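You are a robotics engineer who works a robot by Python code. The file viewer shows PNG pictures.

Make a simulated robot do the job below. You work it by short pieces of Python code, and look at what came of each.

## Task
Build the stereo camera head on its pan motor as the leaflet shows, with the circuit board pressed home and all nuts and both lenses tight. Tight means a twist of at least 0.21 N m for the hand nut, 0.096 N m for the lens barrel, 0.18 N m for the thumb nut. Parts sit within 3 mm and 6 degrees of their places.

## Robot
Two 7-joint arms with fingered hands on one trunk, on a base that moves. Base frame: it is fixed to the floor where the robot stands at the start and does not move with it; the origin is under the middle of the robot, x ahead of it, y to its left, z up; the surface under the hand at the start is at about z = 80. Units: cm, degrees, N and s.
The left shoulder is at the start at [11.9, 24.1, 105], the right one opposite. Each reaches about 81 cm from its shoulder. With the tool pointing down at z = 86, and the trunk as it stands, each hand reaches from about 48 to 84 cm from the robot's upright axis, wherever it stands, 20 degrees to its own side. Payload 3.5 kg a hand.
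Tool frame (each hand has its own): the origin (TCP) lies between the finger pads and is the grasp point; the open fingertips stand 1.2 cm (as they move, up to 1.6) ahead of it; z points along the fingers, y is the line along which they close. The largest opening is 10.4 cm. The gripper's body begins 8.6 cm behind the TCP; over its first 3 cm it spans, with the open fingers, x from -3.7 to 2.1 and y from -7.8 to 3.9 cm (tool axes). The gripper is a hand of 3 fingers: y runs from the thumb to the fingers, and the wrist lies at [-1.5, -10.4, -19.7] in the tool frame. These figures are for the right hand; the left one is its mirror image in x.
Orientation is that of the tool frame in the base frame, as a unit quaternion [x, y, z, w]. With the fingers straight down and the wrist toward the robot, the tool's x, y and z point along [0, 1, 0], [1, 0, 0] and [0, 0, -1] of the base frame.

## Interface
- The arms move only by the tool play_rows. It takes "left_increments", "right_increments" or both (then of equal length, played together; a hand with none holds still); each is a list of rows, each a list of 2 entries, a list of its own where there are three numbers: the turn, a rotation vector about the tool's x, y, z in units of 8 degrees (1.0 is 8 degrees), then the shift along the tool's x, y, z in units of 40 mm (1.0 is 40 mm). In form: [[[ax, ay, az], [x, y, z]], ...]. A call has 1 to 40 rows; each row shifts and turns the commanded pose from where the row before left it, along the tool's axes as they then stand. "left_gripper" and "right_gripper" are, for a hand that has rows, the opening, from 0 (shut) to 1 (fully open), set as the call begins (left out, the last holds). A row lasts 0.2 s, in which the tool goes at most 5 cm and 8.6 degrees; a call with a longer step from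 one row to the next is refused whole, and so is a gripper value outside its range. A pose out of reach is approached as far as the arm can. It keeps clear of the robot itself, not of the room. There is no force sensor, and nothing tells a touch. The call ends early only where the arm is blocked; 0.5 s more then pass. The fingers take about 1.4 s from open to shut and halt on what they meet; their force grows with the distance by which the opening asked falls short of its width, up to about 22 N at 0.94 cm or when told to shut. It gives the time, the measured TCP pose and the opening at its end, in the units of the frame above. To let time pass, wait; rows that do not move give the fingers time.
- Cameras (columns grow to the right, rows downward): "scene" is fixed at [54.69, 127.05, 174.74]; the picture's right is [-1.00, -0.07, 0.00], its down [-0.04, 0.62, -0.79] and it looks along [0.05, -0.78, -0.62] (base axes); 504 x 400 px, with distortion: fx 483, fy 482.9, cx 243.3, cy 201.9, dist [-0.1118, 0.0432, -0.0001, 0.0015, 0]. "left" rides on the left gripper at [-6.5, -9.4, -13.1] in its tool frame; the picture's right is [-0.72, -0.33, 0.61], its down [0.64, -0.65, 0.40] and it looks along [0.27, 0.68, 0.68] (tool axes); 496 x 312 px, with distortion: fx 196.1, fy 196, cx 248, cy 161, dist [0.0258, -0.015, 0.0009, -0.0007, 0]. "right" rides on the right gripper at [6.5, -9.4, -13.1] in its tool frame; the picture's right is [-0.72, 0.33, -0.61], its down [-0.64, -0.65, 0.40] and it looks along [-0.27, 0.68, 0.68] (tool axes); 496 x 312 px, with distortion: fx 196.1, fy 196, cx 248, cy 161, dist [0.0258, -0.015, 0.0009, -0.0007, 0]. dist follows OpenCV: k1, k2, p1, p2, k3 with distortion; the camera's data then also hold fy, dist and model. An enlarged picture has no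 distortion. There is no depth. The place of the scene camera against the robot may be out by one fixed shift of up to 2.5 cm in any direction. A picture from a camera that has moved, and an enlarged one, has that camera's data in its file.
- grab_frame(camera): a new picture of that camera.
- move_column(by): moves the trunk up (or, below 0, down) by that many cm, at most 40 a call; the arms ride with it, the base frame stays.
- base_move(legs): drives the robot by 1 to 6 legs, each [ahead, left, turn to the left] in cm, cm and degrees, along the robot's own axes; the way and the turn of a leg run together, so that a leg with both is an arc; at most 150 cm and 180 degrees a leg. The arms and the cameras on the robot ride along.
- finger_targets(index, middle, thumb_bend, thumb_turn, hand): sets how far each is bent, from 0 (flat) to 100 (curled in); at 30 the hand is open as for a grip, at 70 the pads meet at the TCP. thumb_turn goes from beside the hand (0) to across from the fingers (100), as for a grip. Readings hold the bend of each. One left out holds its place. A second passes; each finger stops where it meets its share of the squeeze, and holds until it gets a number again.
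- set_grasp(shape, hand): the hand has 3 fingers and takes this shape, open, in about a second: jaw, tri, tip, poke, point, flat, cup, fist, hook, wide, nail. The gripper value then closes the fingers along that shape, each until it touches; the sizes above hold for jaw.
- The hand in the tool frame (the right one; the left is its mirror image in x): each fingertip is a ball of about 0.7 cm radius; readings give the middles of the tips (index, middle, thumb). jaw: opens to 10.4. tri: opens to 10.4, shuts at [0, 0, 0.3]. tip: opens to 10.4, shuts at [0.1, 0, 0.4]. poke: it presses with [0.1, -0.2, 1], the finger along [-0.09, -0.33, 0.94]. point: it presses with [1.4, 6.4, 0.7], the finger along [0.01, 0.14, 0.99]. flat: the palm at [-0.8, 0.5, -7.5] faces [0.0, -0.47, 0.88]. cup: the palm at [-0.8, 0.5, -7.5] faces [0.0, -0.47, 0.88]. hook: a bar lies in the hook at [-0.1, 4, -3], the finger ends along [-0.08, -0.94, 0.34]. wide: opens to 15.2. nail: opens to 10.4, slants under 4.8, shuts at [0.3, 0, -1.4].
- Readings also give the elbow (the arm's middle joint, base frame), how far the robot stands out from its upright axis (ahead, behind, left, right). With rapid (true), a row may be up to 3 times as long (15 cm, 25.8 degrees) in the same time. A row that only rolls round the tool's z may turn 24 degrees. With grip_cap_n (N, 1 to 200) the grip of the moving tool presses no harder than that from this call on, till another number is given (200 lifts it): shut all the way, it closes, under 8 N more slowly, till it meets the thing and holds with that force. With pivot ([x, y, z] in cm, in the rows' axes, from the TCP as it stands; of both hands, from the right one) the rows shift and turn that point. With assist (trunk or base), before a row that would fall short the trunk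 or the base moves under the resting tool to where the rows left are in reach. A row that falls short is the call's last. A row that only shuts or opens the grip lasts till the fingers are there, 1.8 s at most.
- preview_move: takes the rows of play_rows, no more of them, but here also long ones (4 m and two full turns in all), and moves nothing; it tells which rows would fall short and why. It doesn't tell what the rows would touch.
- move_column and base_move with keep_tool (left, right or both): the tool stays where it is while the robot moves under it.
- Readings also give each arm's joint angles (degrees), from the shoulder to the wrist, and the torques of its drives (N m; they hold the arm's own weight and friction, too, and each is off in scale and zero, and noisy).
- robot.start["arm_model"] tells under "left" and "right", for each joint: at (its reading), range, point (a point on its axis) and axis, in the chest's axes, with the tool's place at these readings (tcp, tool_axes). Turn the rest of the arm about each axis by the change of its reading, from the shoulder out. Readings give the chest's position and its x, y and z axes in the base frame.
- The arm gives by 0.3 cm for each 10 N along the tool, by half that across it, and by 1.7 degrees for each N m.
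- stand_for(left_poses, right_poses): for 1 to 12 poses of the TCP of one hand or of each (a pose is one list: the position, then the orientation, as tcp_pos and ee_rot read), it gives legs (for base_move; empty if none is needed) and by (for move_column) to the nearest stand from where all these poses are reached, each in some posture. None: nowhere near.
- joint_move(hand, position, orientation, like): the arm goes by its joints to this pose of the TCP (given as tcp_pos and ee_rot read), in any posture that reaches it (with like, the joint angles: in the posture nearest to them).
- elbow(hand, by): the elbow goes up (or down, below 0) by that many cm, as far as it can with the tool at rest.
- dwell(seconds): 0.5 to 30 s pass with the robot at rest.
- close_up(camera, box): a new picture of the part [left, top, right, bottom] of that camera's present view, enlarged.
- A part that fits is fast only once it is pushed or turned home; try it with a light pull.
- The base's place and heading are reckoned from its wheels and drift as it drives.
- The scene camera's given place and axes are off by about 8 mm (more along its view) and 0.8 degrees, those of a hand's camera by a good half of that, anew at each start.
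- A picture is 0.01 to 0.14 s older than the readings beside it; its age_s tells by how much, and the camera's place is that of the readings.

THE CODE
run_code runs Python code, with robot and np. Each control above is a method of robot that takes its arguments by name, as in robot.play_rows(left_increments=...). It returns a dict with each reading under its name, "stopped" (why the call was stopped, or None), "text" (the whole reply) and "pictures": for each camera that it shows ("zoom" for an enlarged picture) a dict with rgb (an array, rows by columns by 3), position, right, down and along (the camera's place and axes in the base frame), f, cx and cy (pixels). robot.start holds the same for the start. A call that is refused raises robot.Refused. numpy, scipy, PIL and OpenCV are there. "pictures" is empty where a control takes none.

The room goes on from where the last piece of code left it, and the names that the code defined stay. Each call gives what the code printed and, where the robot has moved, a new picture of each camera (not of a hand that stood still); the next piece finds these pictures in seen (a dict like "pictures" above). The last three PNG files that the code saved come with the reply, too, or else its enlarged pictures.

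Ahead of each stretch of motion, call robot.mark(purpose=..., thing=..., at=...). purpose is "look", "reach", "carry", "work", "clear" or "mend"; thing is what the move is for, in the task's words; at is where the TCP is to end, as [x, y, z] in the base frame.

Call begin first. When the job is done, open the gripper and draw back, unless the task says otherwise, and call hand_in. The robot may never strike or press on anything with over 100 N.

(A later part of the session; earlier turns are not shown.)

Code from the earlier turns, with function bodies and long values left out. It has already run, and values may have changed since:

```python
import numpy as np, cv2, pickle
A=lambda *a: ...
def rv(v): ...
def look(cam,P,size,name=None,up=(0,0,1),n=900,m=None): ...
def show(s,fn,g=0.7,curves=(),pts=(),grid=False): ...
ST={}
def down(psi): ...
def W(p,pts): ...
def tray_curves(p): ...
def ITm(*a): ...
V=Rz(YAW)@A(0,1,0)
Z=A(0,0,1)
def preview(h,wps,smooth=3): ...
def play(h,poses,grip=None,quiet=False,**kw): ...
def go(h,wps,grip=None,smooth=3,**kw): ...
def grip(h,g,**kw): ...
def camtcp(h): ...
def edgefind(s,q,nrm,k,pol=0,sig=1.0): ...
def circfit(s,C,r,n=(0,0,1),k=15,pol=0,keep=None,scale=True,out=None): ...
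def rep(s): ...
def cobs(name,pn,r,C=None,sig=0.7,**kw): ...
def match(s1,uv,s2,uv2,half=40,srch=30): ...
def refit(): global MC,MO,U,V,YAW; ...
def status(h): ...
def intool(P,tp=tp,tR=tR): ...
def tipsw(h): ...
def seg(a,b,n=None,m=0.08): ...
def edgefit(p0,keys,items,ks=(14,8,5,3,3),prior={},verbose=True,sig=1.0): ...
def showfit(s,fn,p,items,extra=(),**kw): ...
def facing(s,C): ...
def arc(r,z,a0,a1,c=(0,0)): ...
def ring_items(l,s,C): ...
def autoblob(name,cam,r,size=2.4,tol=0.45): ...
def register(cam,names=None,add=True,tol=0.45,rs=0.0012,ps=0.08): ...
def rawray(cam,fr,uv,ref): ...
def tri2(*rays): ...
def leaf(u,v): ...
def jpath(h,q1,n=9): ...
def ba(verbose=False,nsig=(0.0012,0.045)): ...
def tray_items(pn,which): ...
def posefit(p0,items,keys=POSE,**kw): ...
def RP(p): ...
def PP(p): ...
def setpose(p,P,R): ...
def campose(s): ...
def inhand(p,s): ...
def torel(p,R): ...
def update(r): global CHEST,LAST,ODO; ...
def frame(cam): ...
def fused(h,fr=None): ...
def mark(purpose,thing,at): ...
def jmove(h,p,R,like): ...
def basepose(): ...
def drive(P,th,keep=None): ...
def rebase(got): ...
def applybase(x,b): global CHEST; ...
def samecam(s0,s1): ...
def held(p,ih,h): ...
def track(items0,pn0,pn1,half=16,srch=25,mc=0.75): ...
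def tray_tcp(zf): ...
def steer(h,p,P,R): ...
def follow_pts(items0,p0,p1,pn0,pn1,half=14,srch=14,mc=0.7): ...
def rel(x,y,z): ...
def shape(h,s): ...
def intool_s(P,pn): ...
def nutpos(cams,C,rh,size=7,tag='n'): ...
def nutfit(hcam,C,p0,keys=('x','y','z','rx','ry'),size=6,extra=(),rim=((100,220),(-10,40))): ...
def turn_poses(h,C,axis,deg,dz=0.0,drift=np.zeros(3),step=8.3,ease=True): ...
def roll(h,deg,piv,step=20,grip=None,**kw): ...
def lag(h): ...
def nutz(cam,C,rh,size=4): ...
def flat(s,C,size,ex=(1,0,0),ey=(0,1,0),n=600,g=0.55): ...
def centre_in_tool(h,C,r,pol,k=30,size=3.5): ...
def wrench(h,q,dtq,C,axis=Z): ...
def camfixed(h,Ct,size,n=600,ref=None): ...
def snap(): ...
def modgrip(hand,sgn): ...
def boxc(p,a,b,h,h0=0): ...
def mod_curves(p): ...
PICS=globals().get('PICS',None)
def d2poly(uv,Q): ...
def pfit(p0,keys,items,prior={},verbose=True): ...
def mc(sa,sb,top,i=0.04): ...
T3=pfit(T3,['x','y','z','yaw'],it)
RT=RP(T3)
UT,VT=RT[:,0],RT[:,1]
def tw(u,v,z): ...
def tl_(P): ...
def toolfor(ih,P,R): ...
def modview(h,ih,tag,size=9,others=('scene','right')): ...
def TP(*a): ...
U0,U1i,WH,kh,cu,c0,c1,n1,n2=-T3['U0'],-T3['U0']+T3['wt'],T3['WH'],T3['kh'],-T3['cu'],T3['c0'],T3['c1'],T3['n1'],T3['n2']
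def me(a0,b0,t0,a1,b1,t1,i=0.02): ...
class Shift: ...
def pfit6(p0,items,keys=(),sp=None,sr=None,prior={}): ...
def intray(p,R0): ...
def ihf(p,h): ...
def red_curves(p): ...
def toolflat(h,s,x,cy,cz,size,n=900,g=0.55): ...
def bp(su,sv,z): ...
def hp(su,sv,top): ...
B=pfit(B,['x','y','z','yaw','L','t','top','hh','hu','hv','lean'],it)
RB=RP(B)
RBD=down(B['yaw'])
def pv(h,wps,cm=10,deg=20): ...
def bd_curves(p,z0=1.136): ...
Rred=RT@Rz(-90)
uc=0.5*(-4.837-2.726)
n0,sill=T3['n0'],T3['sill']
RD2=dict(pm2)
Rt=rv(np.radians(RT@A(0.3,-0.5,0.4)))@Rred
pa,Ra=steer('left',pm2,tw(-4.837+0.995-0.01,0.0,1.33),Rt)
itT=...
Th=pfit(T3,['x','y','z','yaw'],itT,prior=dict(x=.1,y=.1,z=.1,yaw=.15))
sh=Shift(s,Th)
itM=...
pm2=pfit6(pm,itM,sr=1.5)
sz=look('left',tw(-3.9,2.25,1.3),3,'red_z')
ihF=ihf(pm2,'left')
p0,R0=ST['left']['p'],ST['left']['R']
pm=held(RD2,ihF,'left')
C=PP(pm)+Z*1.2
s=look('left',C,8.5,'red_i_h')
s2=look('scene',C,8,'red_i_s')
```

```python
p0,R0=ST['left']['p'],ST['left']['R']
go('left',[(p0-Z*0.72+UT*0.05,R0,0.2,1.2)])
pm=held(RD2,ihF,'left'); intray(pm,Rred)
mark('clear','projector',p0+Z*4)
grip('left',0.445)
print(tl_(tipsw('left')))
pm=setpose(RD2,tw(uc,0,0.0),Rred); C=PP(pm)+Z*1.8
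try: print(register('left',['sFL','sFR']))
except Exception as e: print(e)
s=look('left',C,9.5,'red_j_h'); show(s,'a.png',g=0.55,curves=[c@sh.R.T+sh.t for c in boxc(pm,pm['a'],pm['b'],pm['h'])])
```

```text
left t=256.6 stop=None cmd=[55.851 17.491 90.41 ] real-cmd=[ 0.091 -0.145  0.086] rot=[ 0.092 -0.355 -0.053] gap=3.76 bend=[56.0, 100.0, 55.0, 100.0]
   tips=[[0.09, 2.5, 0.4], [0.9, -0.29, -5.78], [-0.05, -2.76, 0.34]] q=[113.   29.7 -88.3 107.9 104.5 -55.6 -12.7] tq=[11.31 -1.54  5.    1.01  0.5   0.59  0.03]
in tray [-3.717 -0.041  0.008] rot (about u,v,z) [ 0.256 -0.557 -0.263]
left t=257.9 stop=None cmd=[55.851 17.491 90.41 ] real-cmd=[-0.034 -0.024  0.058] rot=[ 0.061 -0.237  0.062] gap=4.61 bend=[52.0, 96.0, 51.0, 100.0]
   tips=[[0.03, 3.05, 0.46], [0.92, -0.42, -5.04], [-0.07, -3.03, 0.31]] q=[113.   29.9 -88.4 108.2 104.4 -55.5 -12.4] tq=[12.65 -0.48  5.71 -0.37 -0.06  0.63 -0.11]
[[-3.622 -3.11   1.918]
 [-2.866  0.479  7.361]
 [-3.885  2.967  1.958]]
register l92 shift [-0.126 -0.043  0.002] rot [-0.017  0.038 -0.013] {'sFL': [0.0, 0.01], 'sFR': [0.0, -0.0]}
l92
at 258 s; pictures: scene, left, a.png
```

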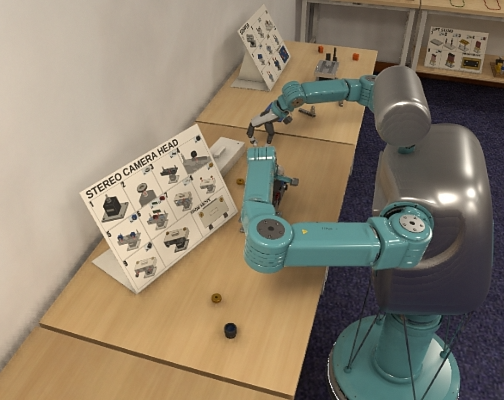

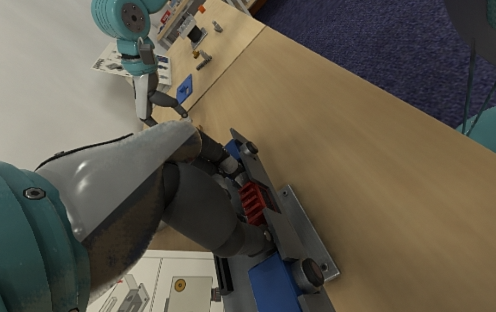

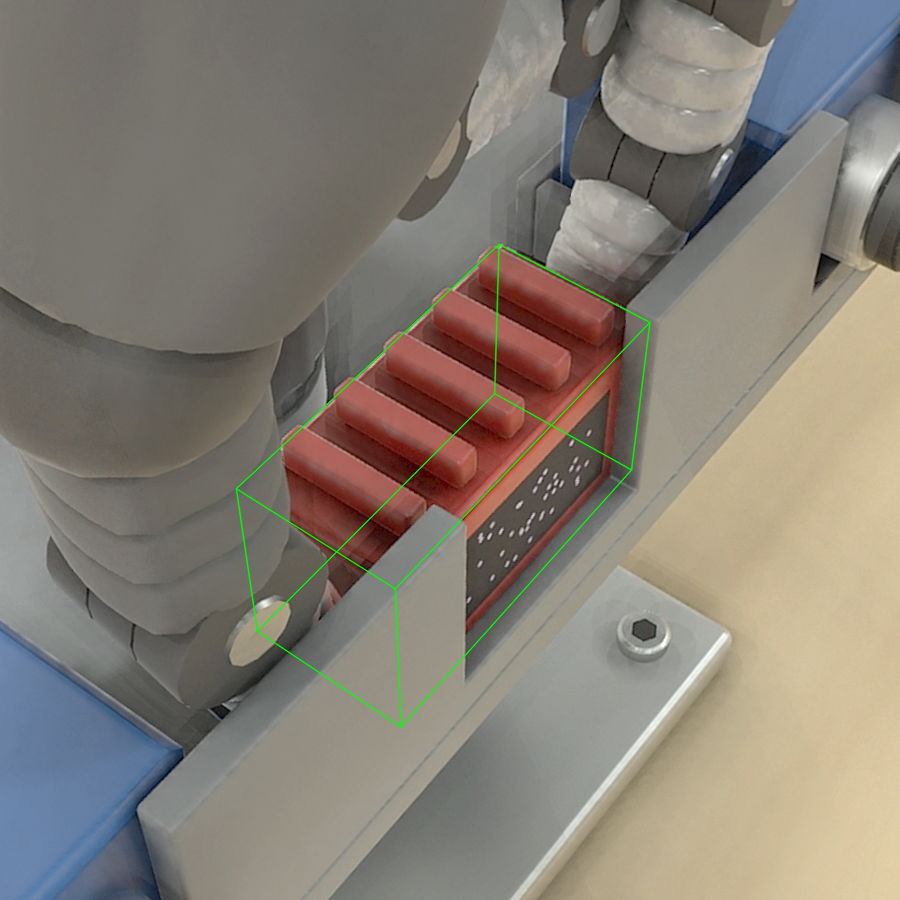

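```python
p0,R0=ST['left']['p'],ST['left']['R']
park=tw(2.5,25,6.0)
wl=[(p0+Z*3.5,R0,0.9,5),(p0+Z*8+V*2,R0,2.5,8),(park+Z*2-V*4,down(-95),4,8),(park,down(-95),3,8)]
mark('clear','projector',park)
go('left',wl)
try: print(register('left',['sFL','sFR','sBL']))
except Exception as e: print(e)
sl=look('left',tw(0,0,2),22,'t_l16'); show(sl,'a.png',g=0.6,curves=tray_curves(T3))
s3=look('scene',tw(-1,0,2),16,'t_s16'); show(s3,'b.png',curves=boxc(pm,pm['a'],pm['b'],pm['h']))
s4=look('scene',tw(2.9,0,0.85),7.5,'slot_s'); show(s4,'c.png',g=0.45,grid=True)
```

```text
left t=261.7 stop=None cmd=[67.225 40.63  94.145] real-cmd=[-0.272 -0.085  0.031] rot=[ 0.138 -0.019 -0.031] gap=4.63 bend=[52.0, 93.0, 51.0, 100.0]
   tips=[[0.03, 3.05, 0.46], [0.9, -0.38, -4.69], [-0.07, -3.03, 0.31]] q=[113.8  59.6 -82.6  95.9 121.5 -77.1 -45.8] tq=[10.83 -0.86  5.4   0.07  0.13  0.51 -0.1 ]
register l93 shift [-0.047 -0.075  0.05 ] rot [-0.046  0.013 -0.023] {'sFL': [-0.01, 0.0], 'sBL': [0.01, -0.01]}
l93
at 262 s; pictures: scene, left, a.png, b.png, c.png
```

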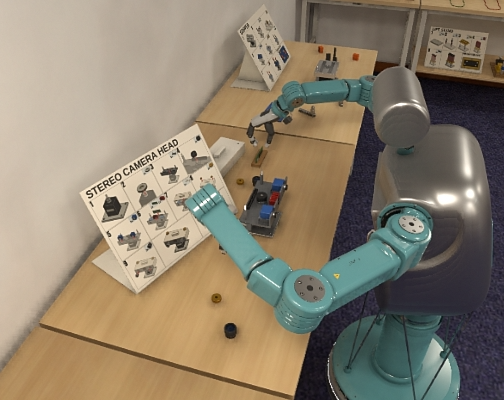

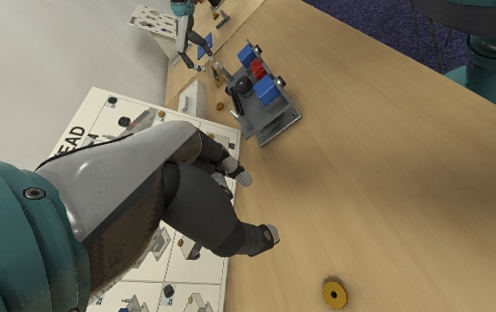

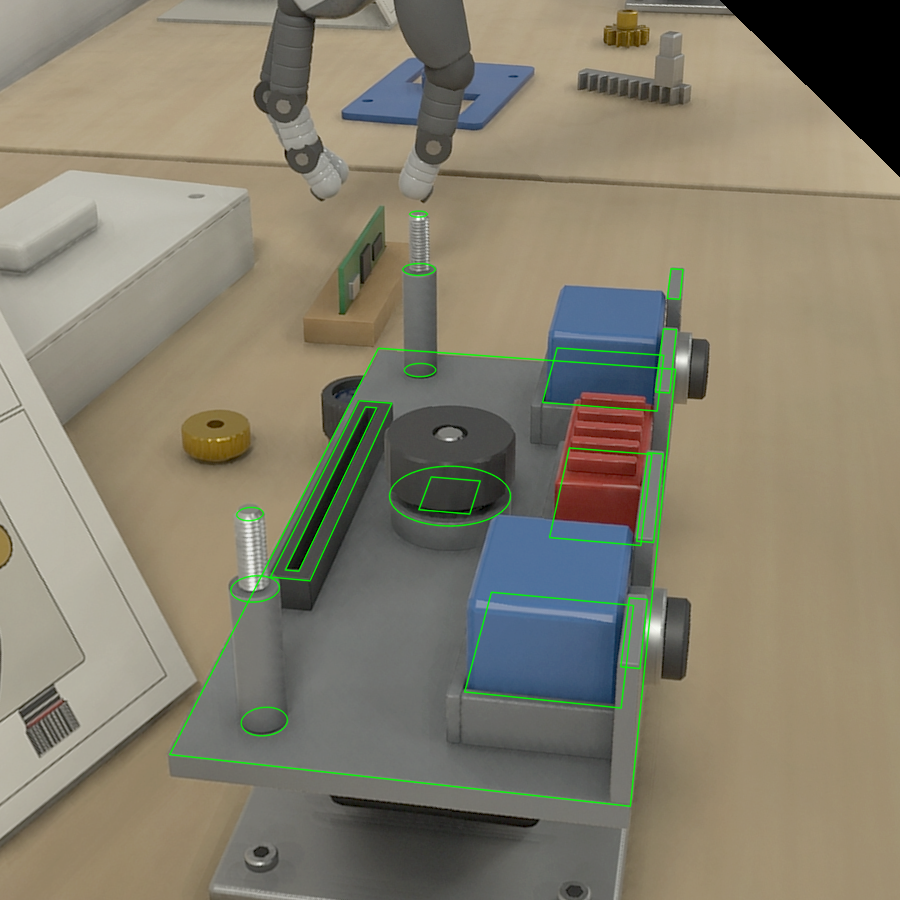

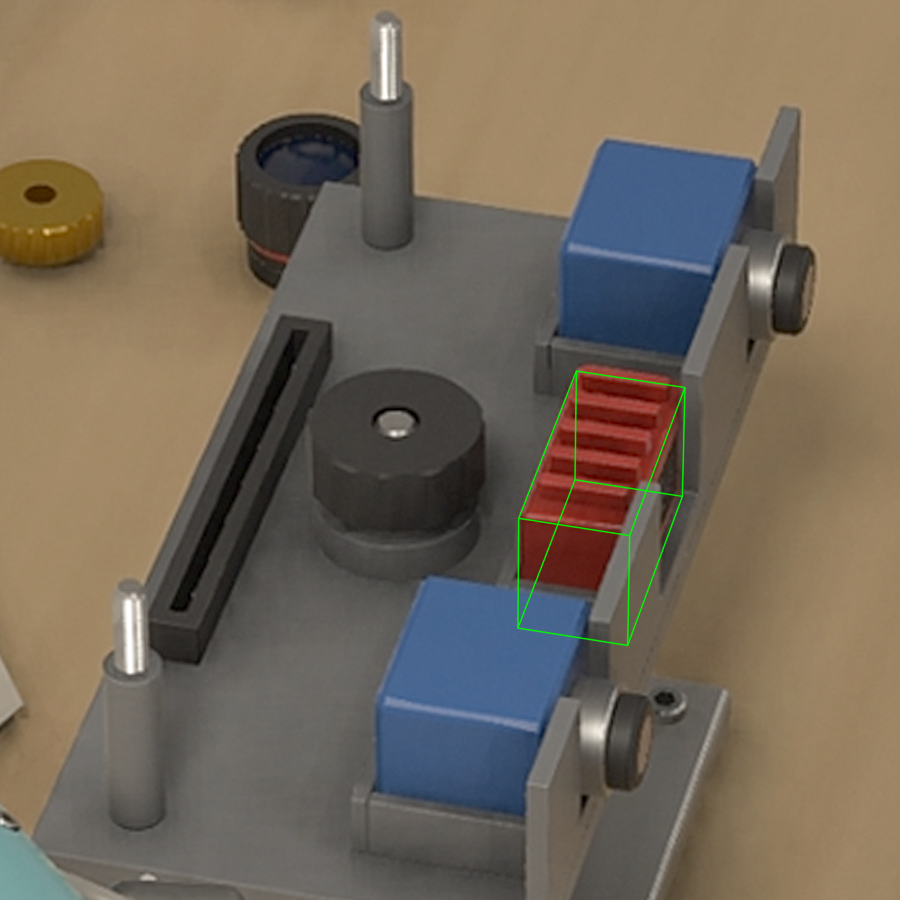

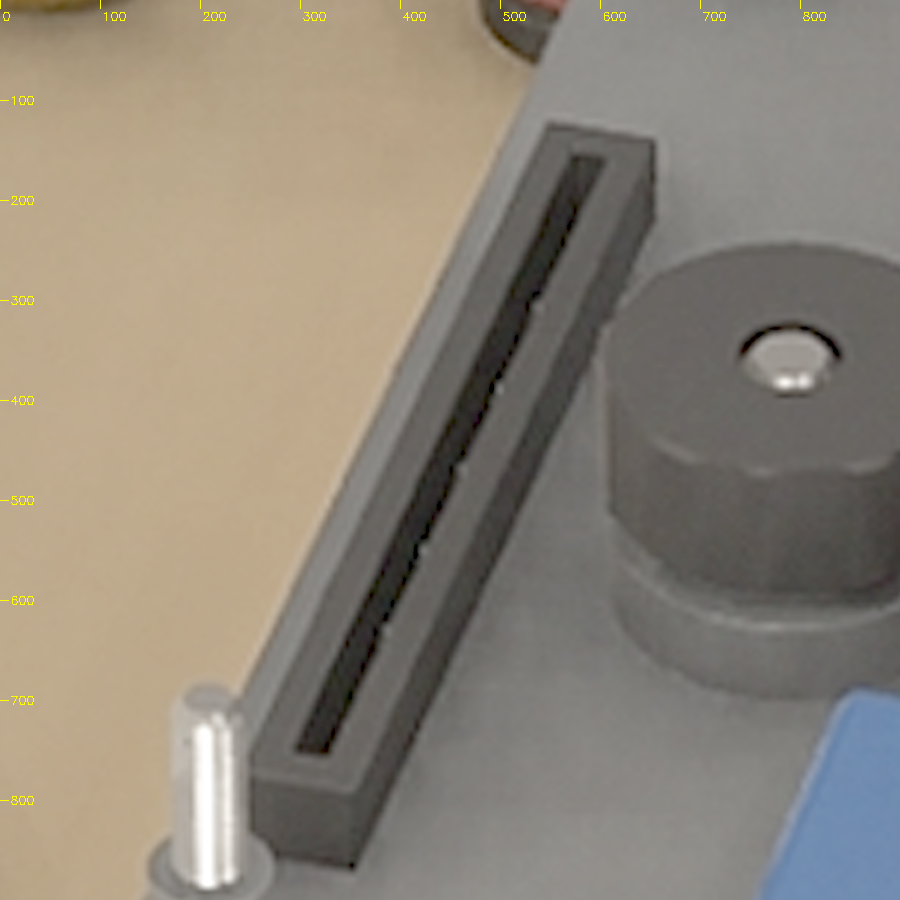

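```python
pf,Rf=fused('right')
tgt=W(B,[[0.04,-1.65,2.78+0.35]])[0]+(ST['right']['p']-pf)
mark('reach','circuit board',tgt)
go('right',[(tgt,RBD,0.9,5)])
print((tipsw('right')-PP(B))@RB, (fused('right')[0]-PP(B))@RB)
e=((fused('right')[0]-PP(B))@RB)[0]
if abs(e-0.04)<0.12:
    grip('right',0.0,grip_cap_n=14)
print((tipsw('right')-PP(B))@RB)
try: print(register('right',['tnR']))
except Exception as e: print(e)
s=look('right',W(B,[[0,0,2.5]])[0],12,'bd_r3'); show(s,'a.png',curves=bd_curves(B),grid=True)
s2=look('scene',W(B,[[0,0,2.5]])[0],10,'bd_s3'); show(s2,'b.png',curves=bd_curves(B),grid=True)
s3=look('left',W(B,[[0,0,2.5]])[0],10,'bd_l3'); show(s3,'c.png',curves=bd_curves(B),grid=True)
```

```text
right t=263.3 stop=None cmd=[ 61.783 -19.3    83.03 ] real-cmd=[ 0.03  -0.134  0.077] rot=[ 0.256 -0.215  0.153] gap=2.49 bend=[60.0, 60.0, 61.0, 100.0]
   tips=[[0.65, 1.92, 0.38], [-1.12, 1.96, 0.35], [-0.01, -2.08, 0.33]] q=[ 95.   68.9 -80.6 105.   62.  -60.8  42.6] tq=[11.5   2.23  8.42  0.59 -0.15  0.32  0.11]
[[ 2.137 -1.08   2.806]
 [ 2.182 -2.85   2.827]
 [-1.861 -1.751  2.841]] [ 0.218 -1.737  3.177]
[[ 2.137 -1.08   2.806]
 [ 2.182 -2.85   2.827]
 [-1.861 -1.751  2.841]]
register r94 shift [-0.134  0.052 -0.089] rot [-0.     0.041  0.025] {'tnR': [-0.01, 0.01]}
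r94
at 263 s; pictures: scene, right, a.png, b.png, c.png
```

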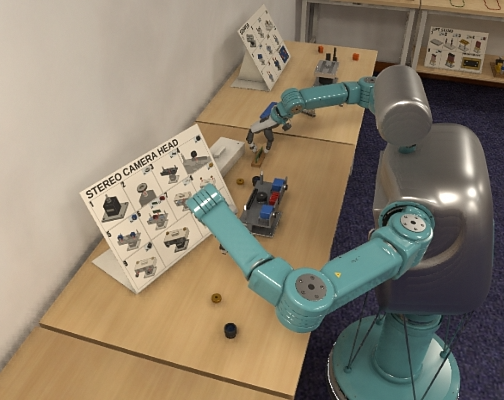

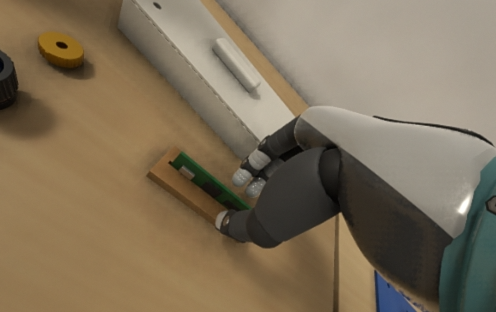

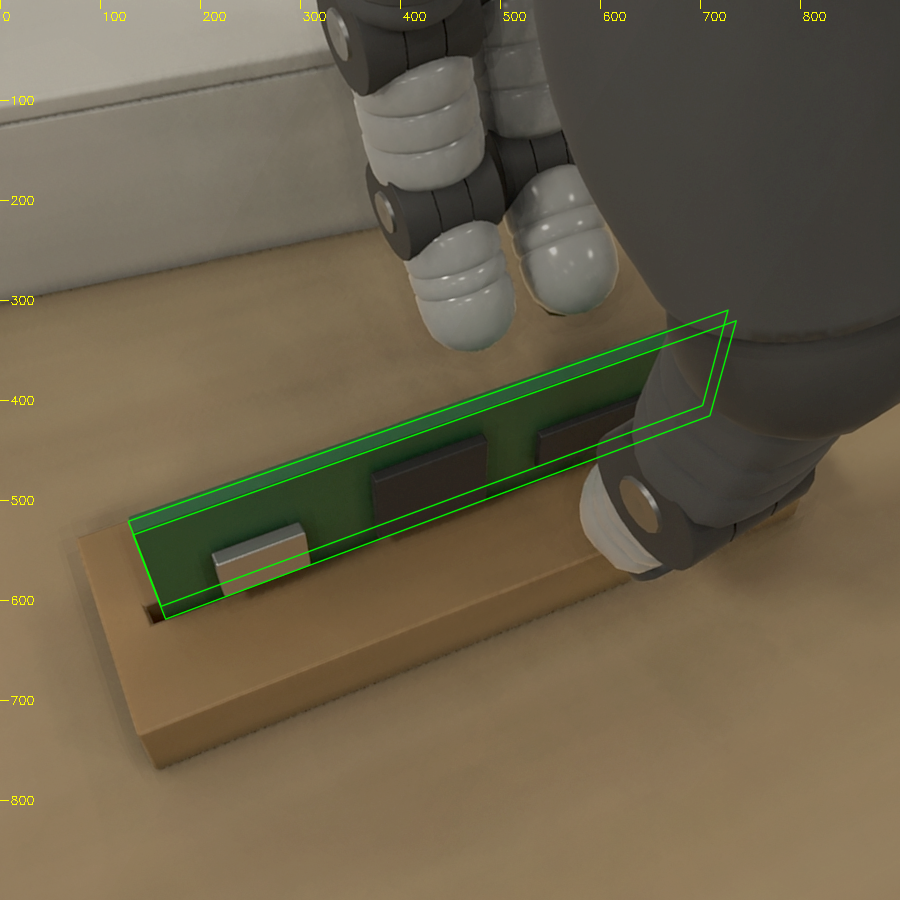

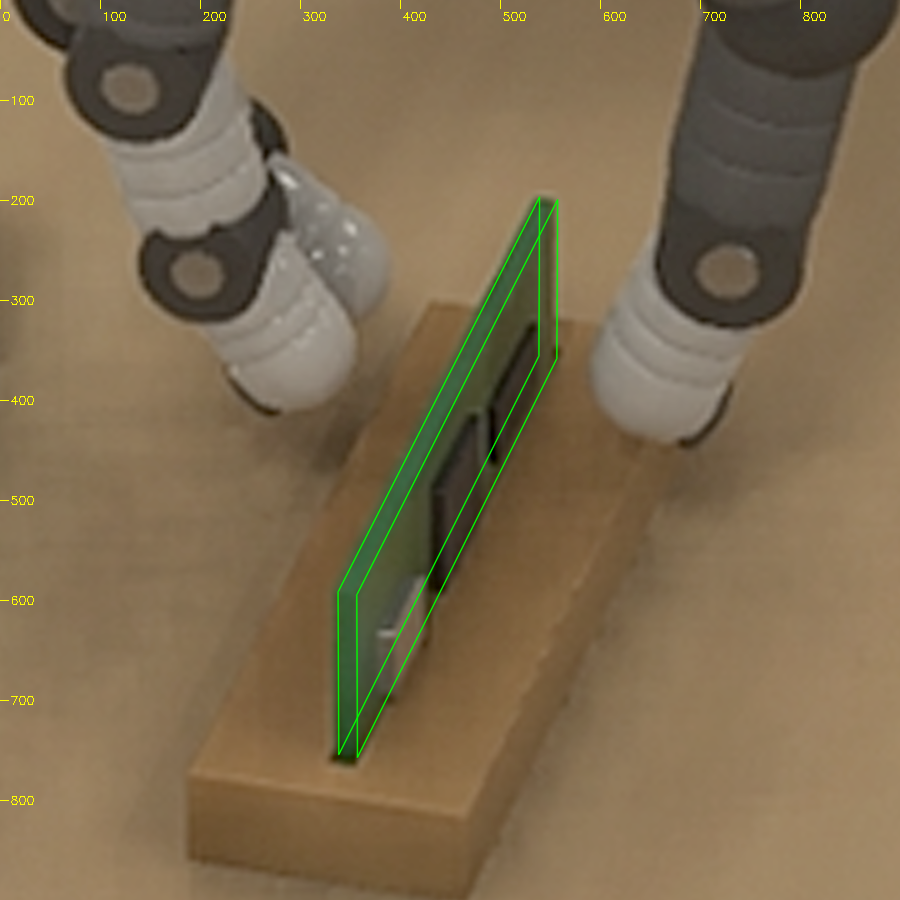

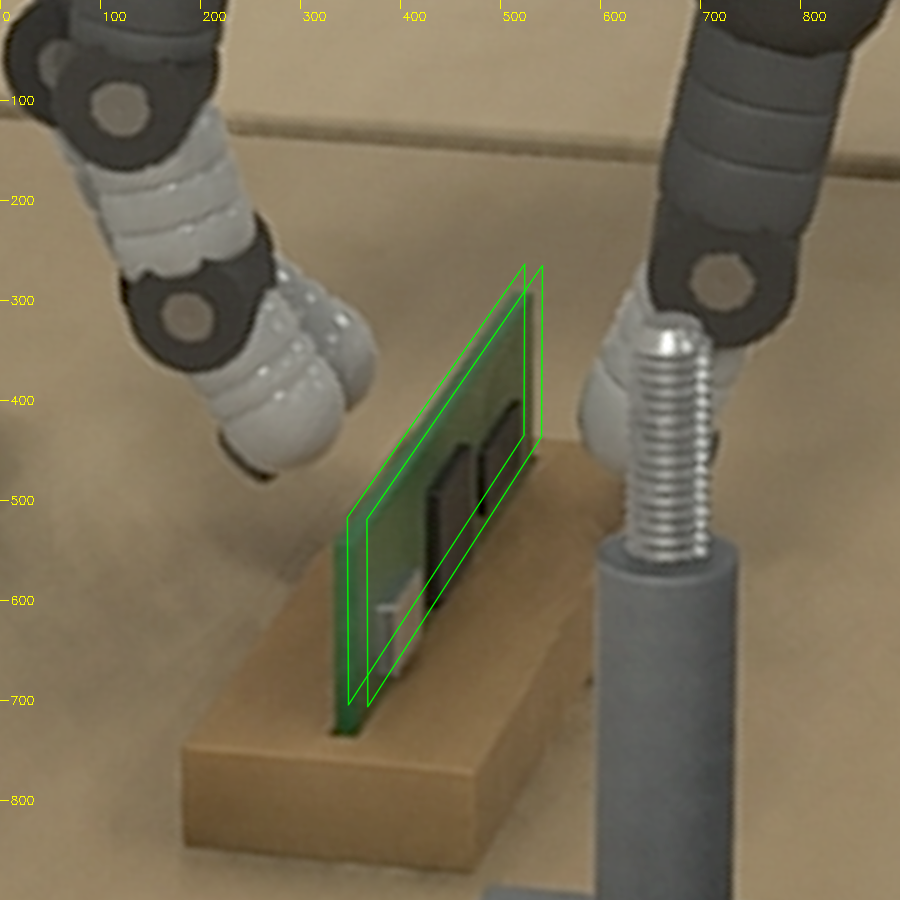

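```python
p0,R0=ST['right']['p'],ST['right']['R']
go('right',[(p0-RB[:,0]*0.12-Z*0.04,R0,0.2,5)])
print((fused('right')[0]-PP(B))@RB)
grip('right',0.0,grip_cap_n=14)
print((tipsw('right')-PP(B))@RB)
try: print(register('right',['tnR']))
except Exception as e: print(e)
s=look('right',W(B,[[0,0,2.5]])[0],12,'bd_r4'); show(s,'a.png',curves=bd_curves(B),grid=True)
s2=look('scene',W(B,[[0,0,2.5]])[0],10,'bd_s4'); show(s2,'b.png',curves=bd_curves(B),grid=True)
```

```text
right t=264.1 stop=None cmd=[ 61.665 -19.274  82.99 ] real-cmd=[-0.014 -0.034  0.028] rot=[ 0.293 -0.206  0.123] gap=2.49 bend=[60.0, 60.0, 61.0, 100.0]
   tips=[[0.65, 1.92, 0.38], [-1.12, 1.96, 0.35], [-0.01, -2.08, 0.33]] q=[ 94.8  69.1 -80.5 105.5  61.8 -60.9  43. ] tq=[11.28  1.71  8.23  0.14 -0.08  0.33  0.02]
[ 0.033 -1.649  3.088]
right t=265.7 stop=None cmd=[ 61.665 -19.274  82.99 ] real-cmd=[-0.008 -0.027  0.107] rot=[ 0.28  -0.249  0.127] gap=0.02 bend=[69.0, 70.0, 70.0, 100.0]
   tips=[[0.61, 0.66, 0.38], [-1.14, 0.67, 0.3], [0.0, -0.59, 0.21]] q=[ 94.9  69.1 -80.5 105.5  61.8 -60.9  43. ] tq=[10.83  2.36  7.72  0.42 -0.13  0.32  0.09]
[[ 0.697 -1.028  2.792]
 [ 0.71  -2.778  2.862]
 [-0.553 -1.642  2.955]]
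register r96 shift [-0.11   0.032 -0.08 ] rot [-0.003  0.035  0.018] {'tnR': [-0.01, 0.01]}
r96
at 266 s; pictures: scene, right, a.png, b.png
```

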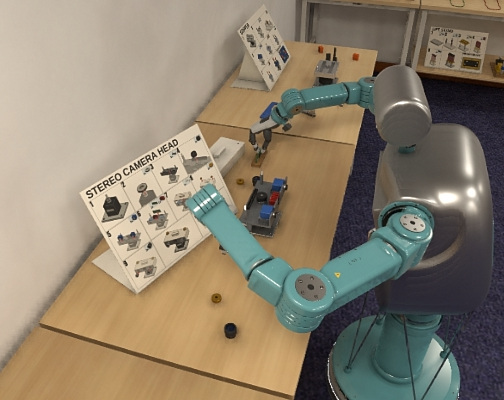

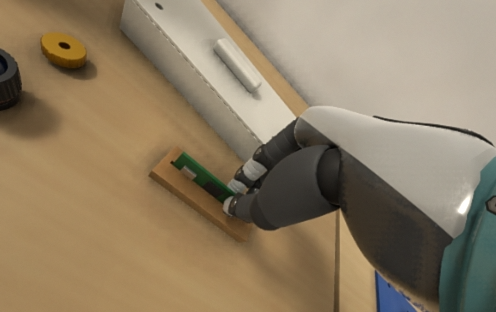

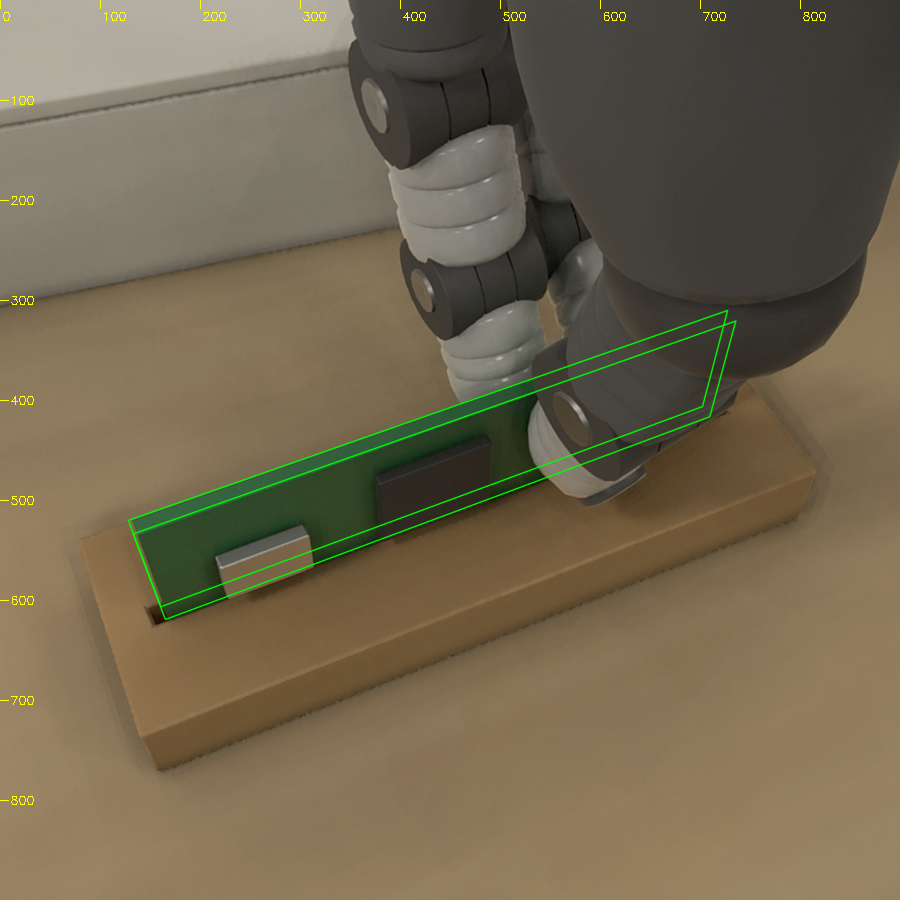

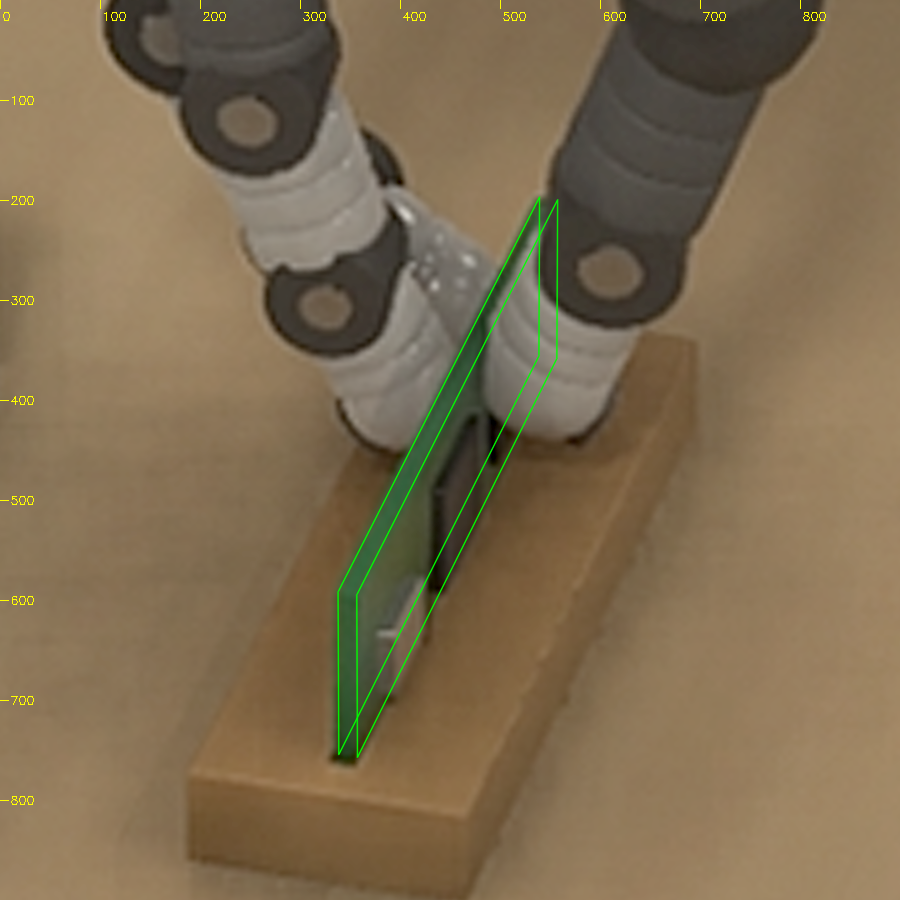

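```python
ihF=ihf(B,'right'); ihL=inhand(B,s); print(ihF)
p0,R0=ST['right']['p'],ST['right']['R']
mark('carry','circuit board',tw(2.92,-1.65,4.5))
go('right',[(p0+Z*1.3,R0,0.4,5),(p0+Z*3.5,R0,1.2,5)])
pm=held(B,ihF,'right')
try: print(register('right',['tnR']))
except Exception as e: print(e)
s=look('right',W(pm,[[0,0,1.5]])[0],12,'bd_r5'); show(s,'a.png',curves=bd_curves(pm,0.3),grid=True)
s2=look('scene',W(pm,[[0,0,1.0]])[0],11,'bd_s5'); show(s2,'b.png',curves=bd_curves(pm,0.3),grid=True)
```

```text
(array([ 1.623, -0.043,  3.176]), array([[-0.002,  1.   ,  0.006],
       [ 1.   ,  0.002,  0.003],
       [ 0.003,  0.006, -1.   ]]))
right t=267.8 stop=None cmd=[ 61.665 -19.274  86.49 ] real-cmd=[ 0.013 -0.068  0.019] rot=[ 0.312 -0.262  0.171] gap=0.02 bend=[69.0, 70.0, 70.0, 100.0]
   tips=[[0.67, 0.8, 0.37], [-1.11, 0.61, 0.31], [0.05, -0.57, 0.28]] q=[ 98.   69.1 -77.9 105.7  65.3 -65.5  40.8] tq=[11.92  1.41  8.37  0.21 -0.11  0.37  0.05]
register r97 shift [-0.126  0.023 -0.082] rot [-0.004  0.044  0.019] {'tnR': [-0.01, 0.01]}
r97
at 268 s; pictures: scene, right, a.png, b.png
```

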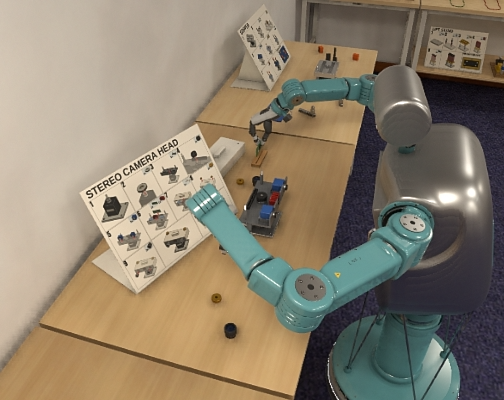

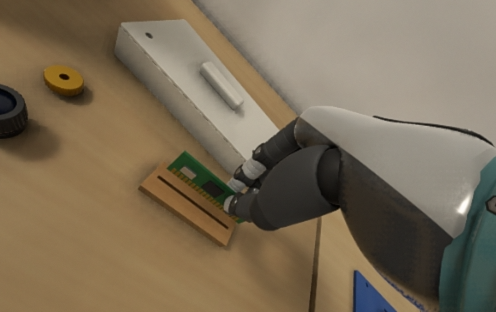

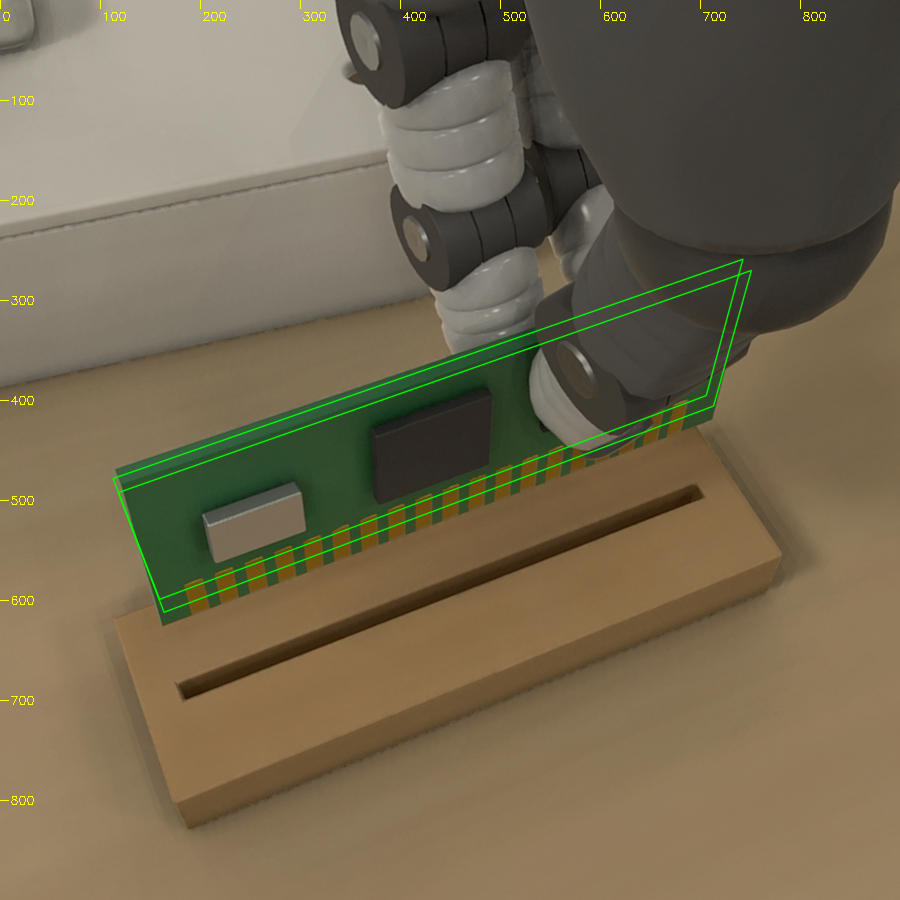

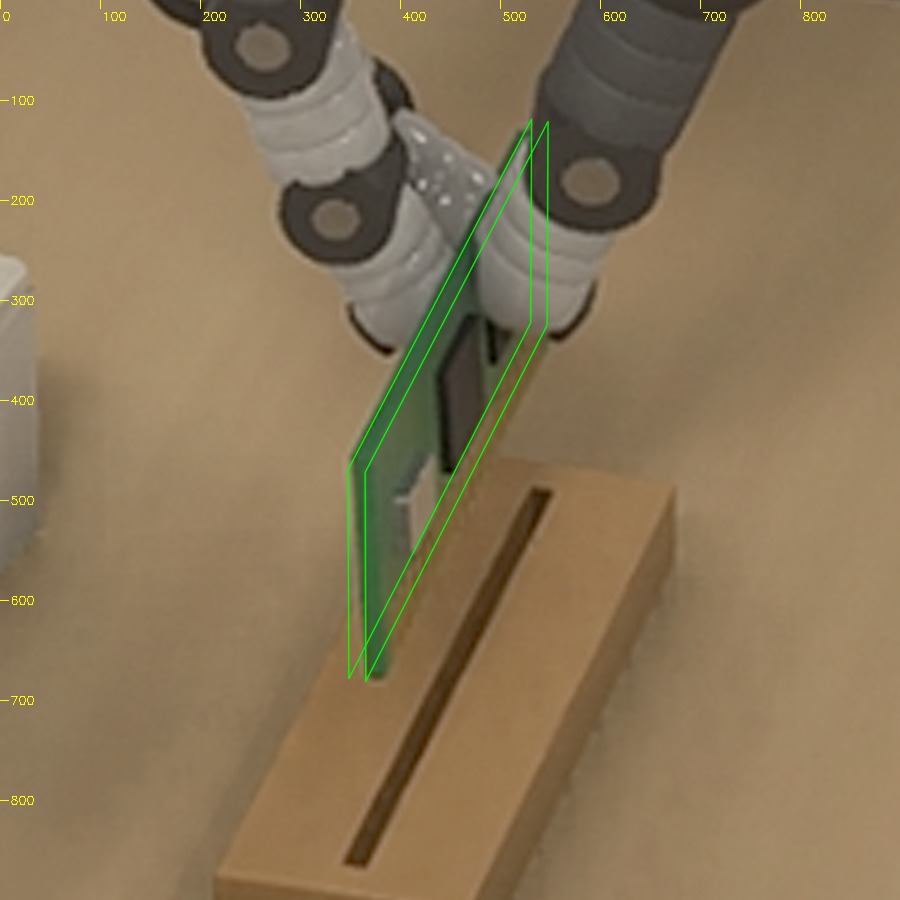

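```python
B2=dict(pm,bot=0.3)
def bq(su,sv,z): return lambda p:[[su*p['t'],sv*p['L'],p[z]]]
def be(su,z): return lambda p:[[su*p['t'],-p['L'],p[z]],[su*p['t'],p['L'],p[z]]]
it=[(s,bq(1,1,'top'),[(116,469)],2),(s,bq(-1,1,'bot'),[(163,626)],2),(s,bq(-1,-1,'bot'),[(713,420)],2),(s,be(1,'top'),[(300,407),(445,357)],2),(s,be(-1,'bot'),[(400,537),(560,478)],2),
(s2,bq(1,1,'top'),[(350,459)],3),(s2,bq(1,1,'bot'),[(366,679)],3),(s2,bq(-1,1,'bot'),[(385,680)],3),(s2,be(1,'top'),[(420,324),(490,190)],3)]
B2=pfit6(B2,it,keys=['bot'],sp=0.3,sr=5,prior=dict(bot=0.2))
# re-origin at the middle of the bottom edge
B2=setpose(dict(B2,top=B2['top']-B2['bot'],bot=0.0),W(B2,[[0,0,B2['bot']]])[0],RP(B2))
ihF=ihf(B2,'right'); print(ihF,B2['top'])
s4=PICS['slot_s']
G=dict(T3,g0=2.76,g1=3.08,gv=4.23,slh=0.85,gc=0.0)
it=[(s4,lambda p:[[p['g1'],p['gc']-p['gv'],p['slh']]],[(573,153)],2),(s4,lambda p:[[p['g0'],p['gc']-p['gv'],p['slh']]],[(606,157)],2),(s4,lambda p:[[p['g0'],p['gc']+p['gv'],p['slh']]],[(329,757)],2),(s4,lambda p:[[p['g1'],p['gc']+p['gv'],p['slh']]],[(295,752)],2)]
G=pfit(G,['g0','g1','gv','gc','yaw'],it)
ug=0.5*(G['g0']+G['g1'])
ph,Rh=toolfor(ihF,tw(ug,0,1.8),RT); print(ph,Rh)
p0,R0=ST['right']['p'],ST['right']['R']
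wps=[(p0+Z*9+V*3,R0,3,8),(ph+Z*6.5-V*9,Rh,4,8),(ph+Z*5.5-V*0.5,Rh,3,8),(ph+Z*2,Rh,1.6,5),(ph,Rh,0.8,5)]
preview('right',wps)
```

```text
dx [-0.184  0.093  0.024  2.771  3.951  0.881  0.21 ] sd [0.022 0.022 0.045 0.396 0.626 0.267 0.045] res [0.7, -0.5, -1.0, 0.4, 0.3, -0.3, 0.1, 0.6, 0.2, -0.2, 0.3, 0.6, -0.3, 0.2, 0.4, 0.1, -0.4, -0.3, -0.6, 0.3, 0.1, 0.6, 0.8, 0.2, -0.5]
(array([ 1.67 , -0.226,  2.943]), array([[ 0.014,  1.   , -0.026],
       [ 0.997, -0.012,  0.081],
       [ 0.081, -0.027, -0.996]])) 3.054993237681068
{'g0': (2.726, 0.012), 'g1': (3.015, 0.012), 'gv': (4.214, 0.014), 'gc': (-0.034, 0.015), 'yaw': (-12.157, 0.121)} res [-0.1, 0.4, 0.1, -0.4, 0.0, -0.3, -0.0, 0.3]
[61.913 14.571 92.938] [[ 0.226  0.972  0.073]
 [ 0.974 -0.223 -0.044]
 [-0.026  0.081 -0.996]]
  own IK: worst err 0.00, least margin 24, end q [128.  18. -99. 114.  67. -86.  98.]
21 rows: every row is in reach
right fingertips at the last pose, as now bent (base frame): [[62.9, 15.5, 92.6], [62.4, 13.8, 92.7], [61.4, 15.1, 92.6]]
at 268 s; pictures: scene
```

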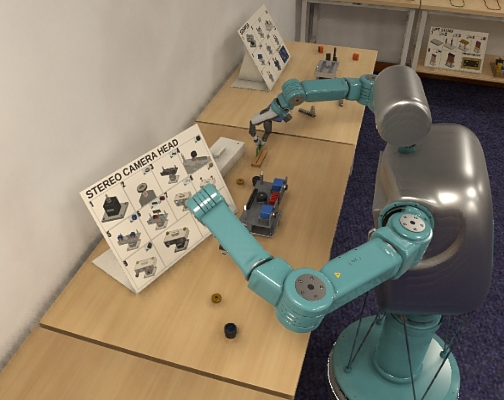

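```python
go('right',wps)
try: print(register('right',['sFL','sFR']))
except Exception as e: print(e)
try: print(register('left',['sFL','sFR','sBL']))
except Exception as e: print(e)
def groove(z=0.85): return W(T3,[[G['g0'],-4.23,z],[G['g1'],-4.23,z],[G['g1'],4.23,z],[G['g0'],4.23,z],[G['g0'],-4.23,z]])
def bdviews(tag,zc=1.8):
    pm=held(B2,ihF,'right'); intray(pm,RT); cv=bd_curves(pm,0.0)+[groove()]
    s=look('right',tw(2.87,0.4,zc),10.5,tag+'_r'); show(s,'a.png',grid=True,g=0.5)
    s2=look('scene',tw(2.87,0,zc),9,tag+'_s'); show(s2,'b.png',grid=True,g=0.5)
    s3=look('left',tw(2.87,0.5,zc),8.5,tag+'_l'); show(s3,'c.png',grid=True,g=0.5)
    return pm,s,s2,s3
pm,s,s2,s3=bdviews('bd6',2.2)
```

```text
right t=272.5 stop=None cmd=[61.913 14.571 92.938] real-cmd=[ 0.074 -0.023  0.058] rot=[0.142 0.113 0.109] gap=0.02 bend=[69.0, 70.0, 70.0, 100.0]
   tips=[[0.53, 0.65, 0.4], [-1.11, 0.61, 0.31], [0.05, -0.57, 0.28]] q=[115.7  19.  -85.9 114.   59.6 -97.5  92.1] tq=[13.56  1.28  7.45 -0.58 -0.44  0.03  0.07]
nothing found
None
register l99 shift [-0.126 -0.041  0.059] rot [-0.038  0.037 -0.054] {'sFL': [0.01, 0.0], 'sBL': [0.0, -0.01]}
l99
in tray [ 2.938 -0.001  1.861] rot (about u,v,z) [0.115 0.14  0.109]
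at 273 s; pictures: scene, right, a.png, b.png, c.png
```

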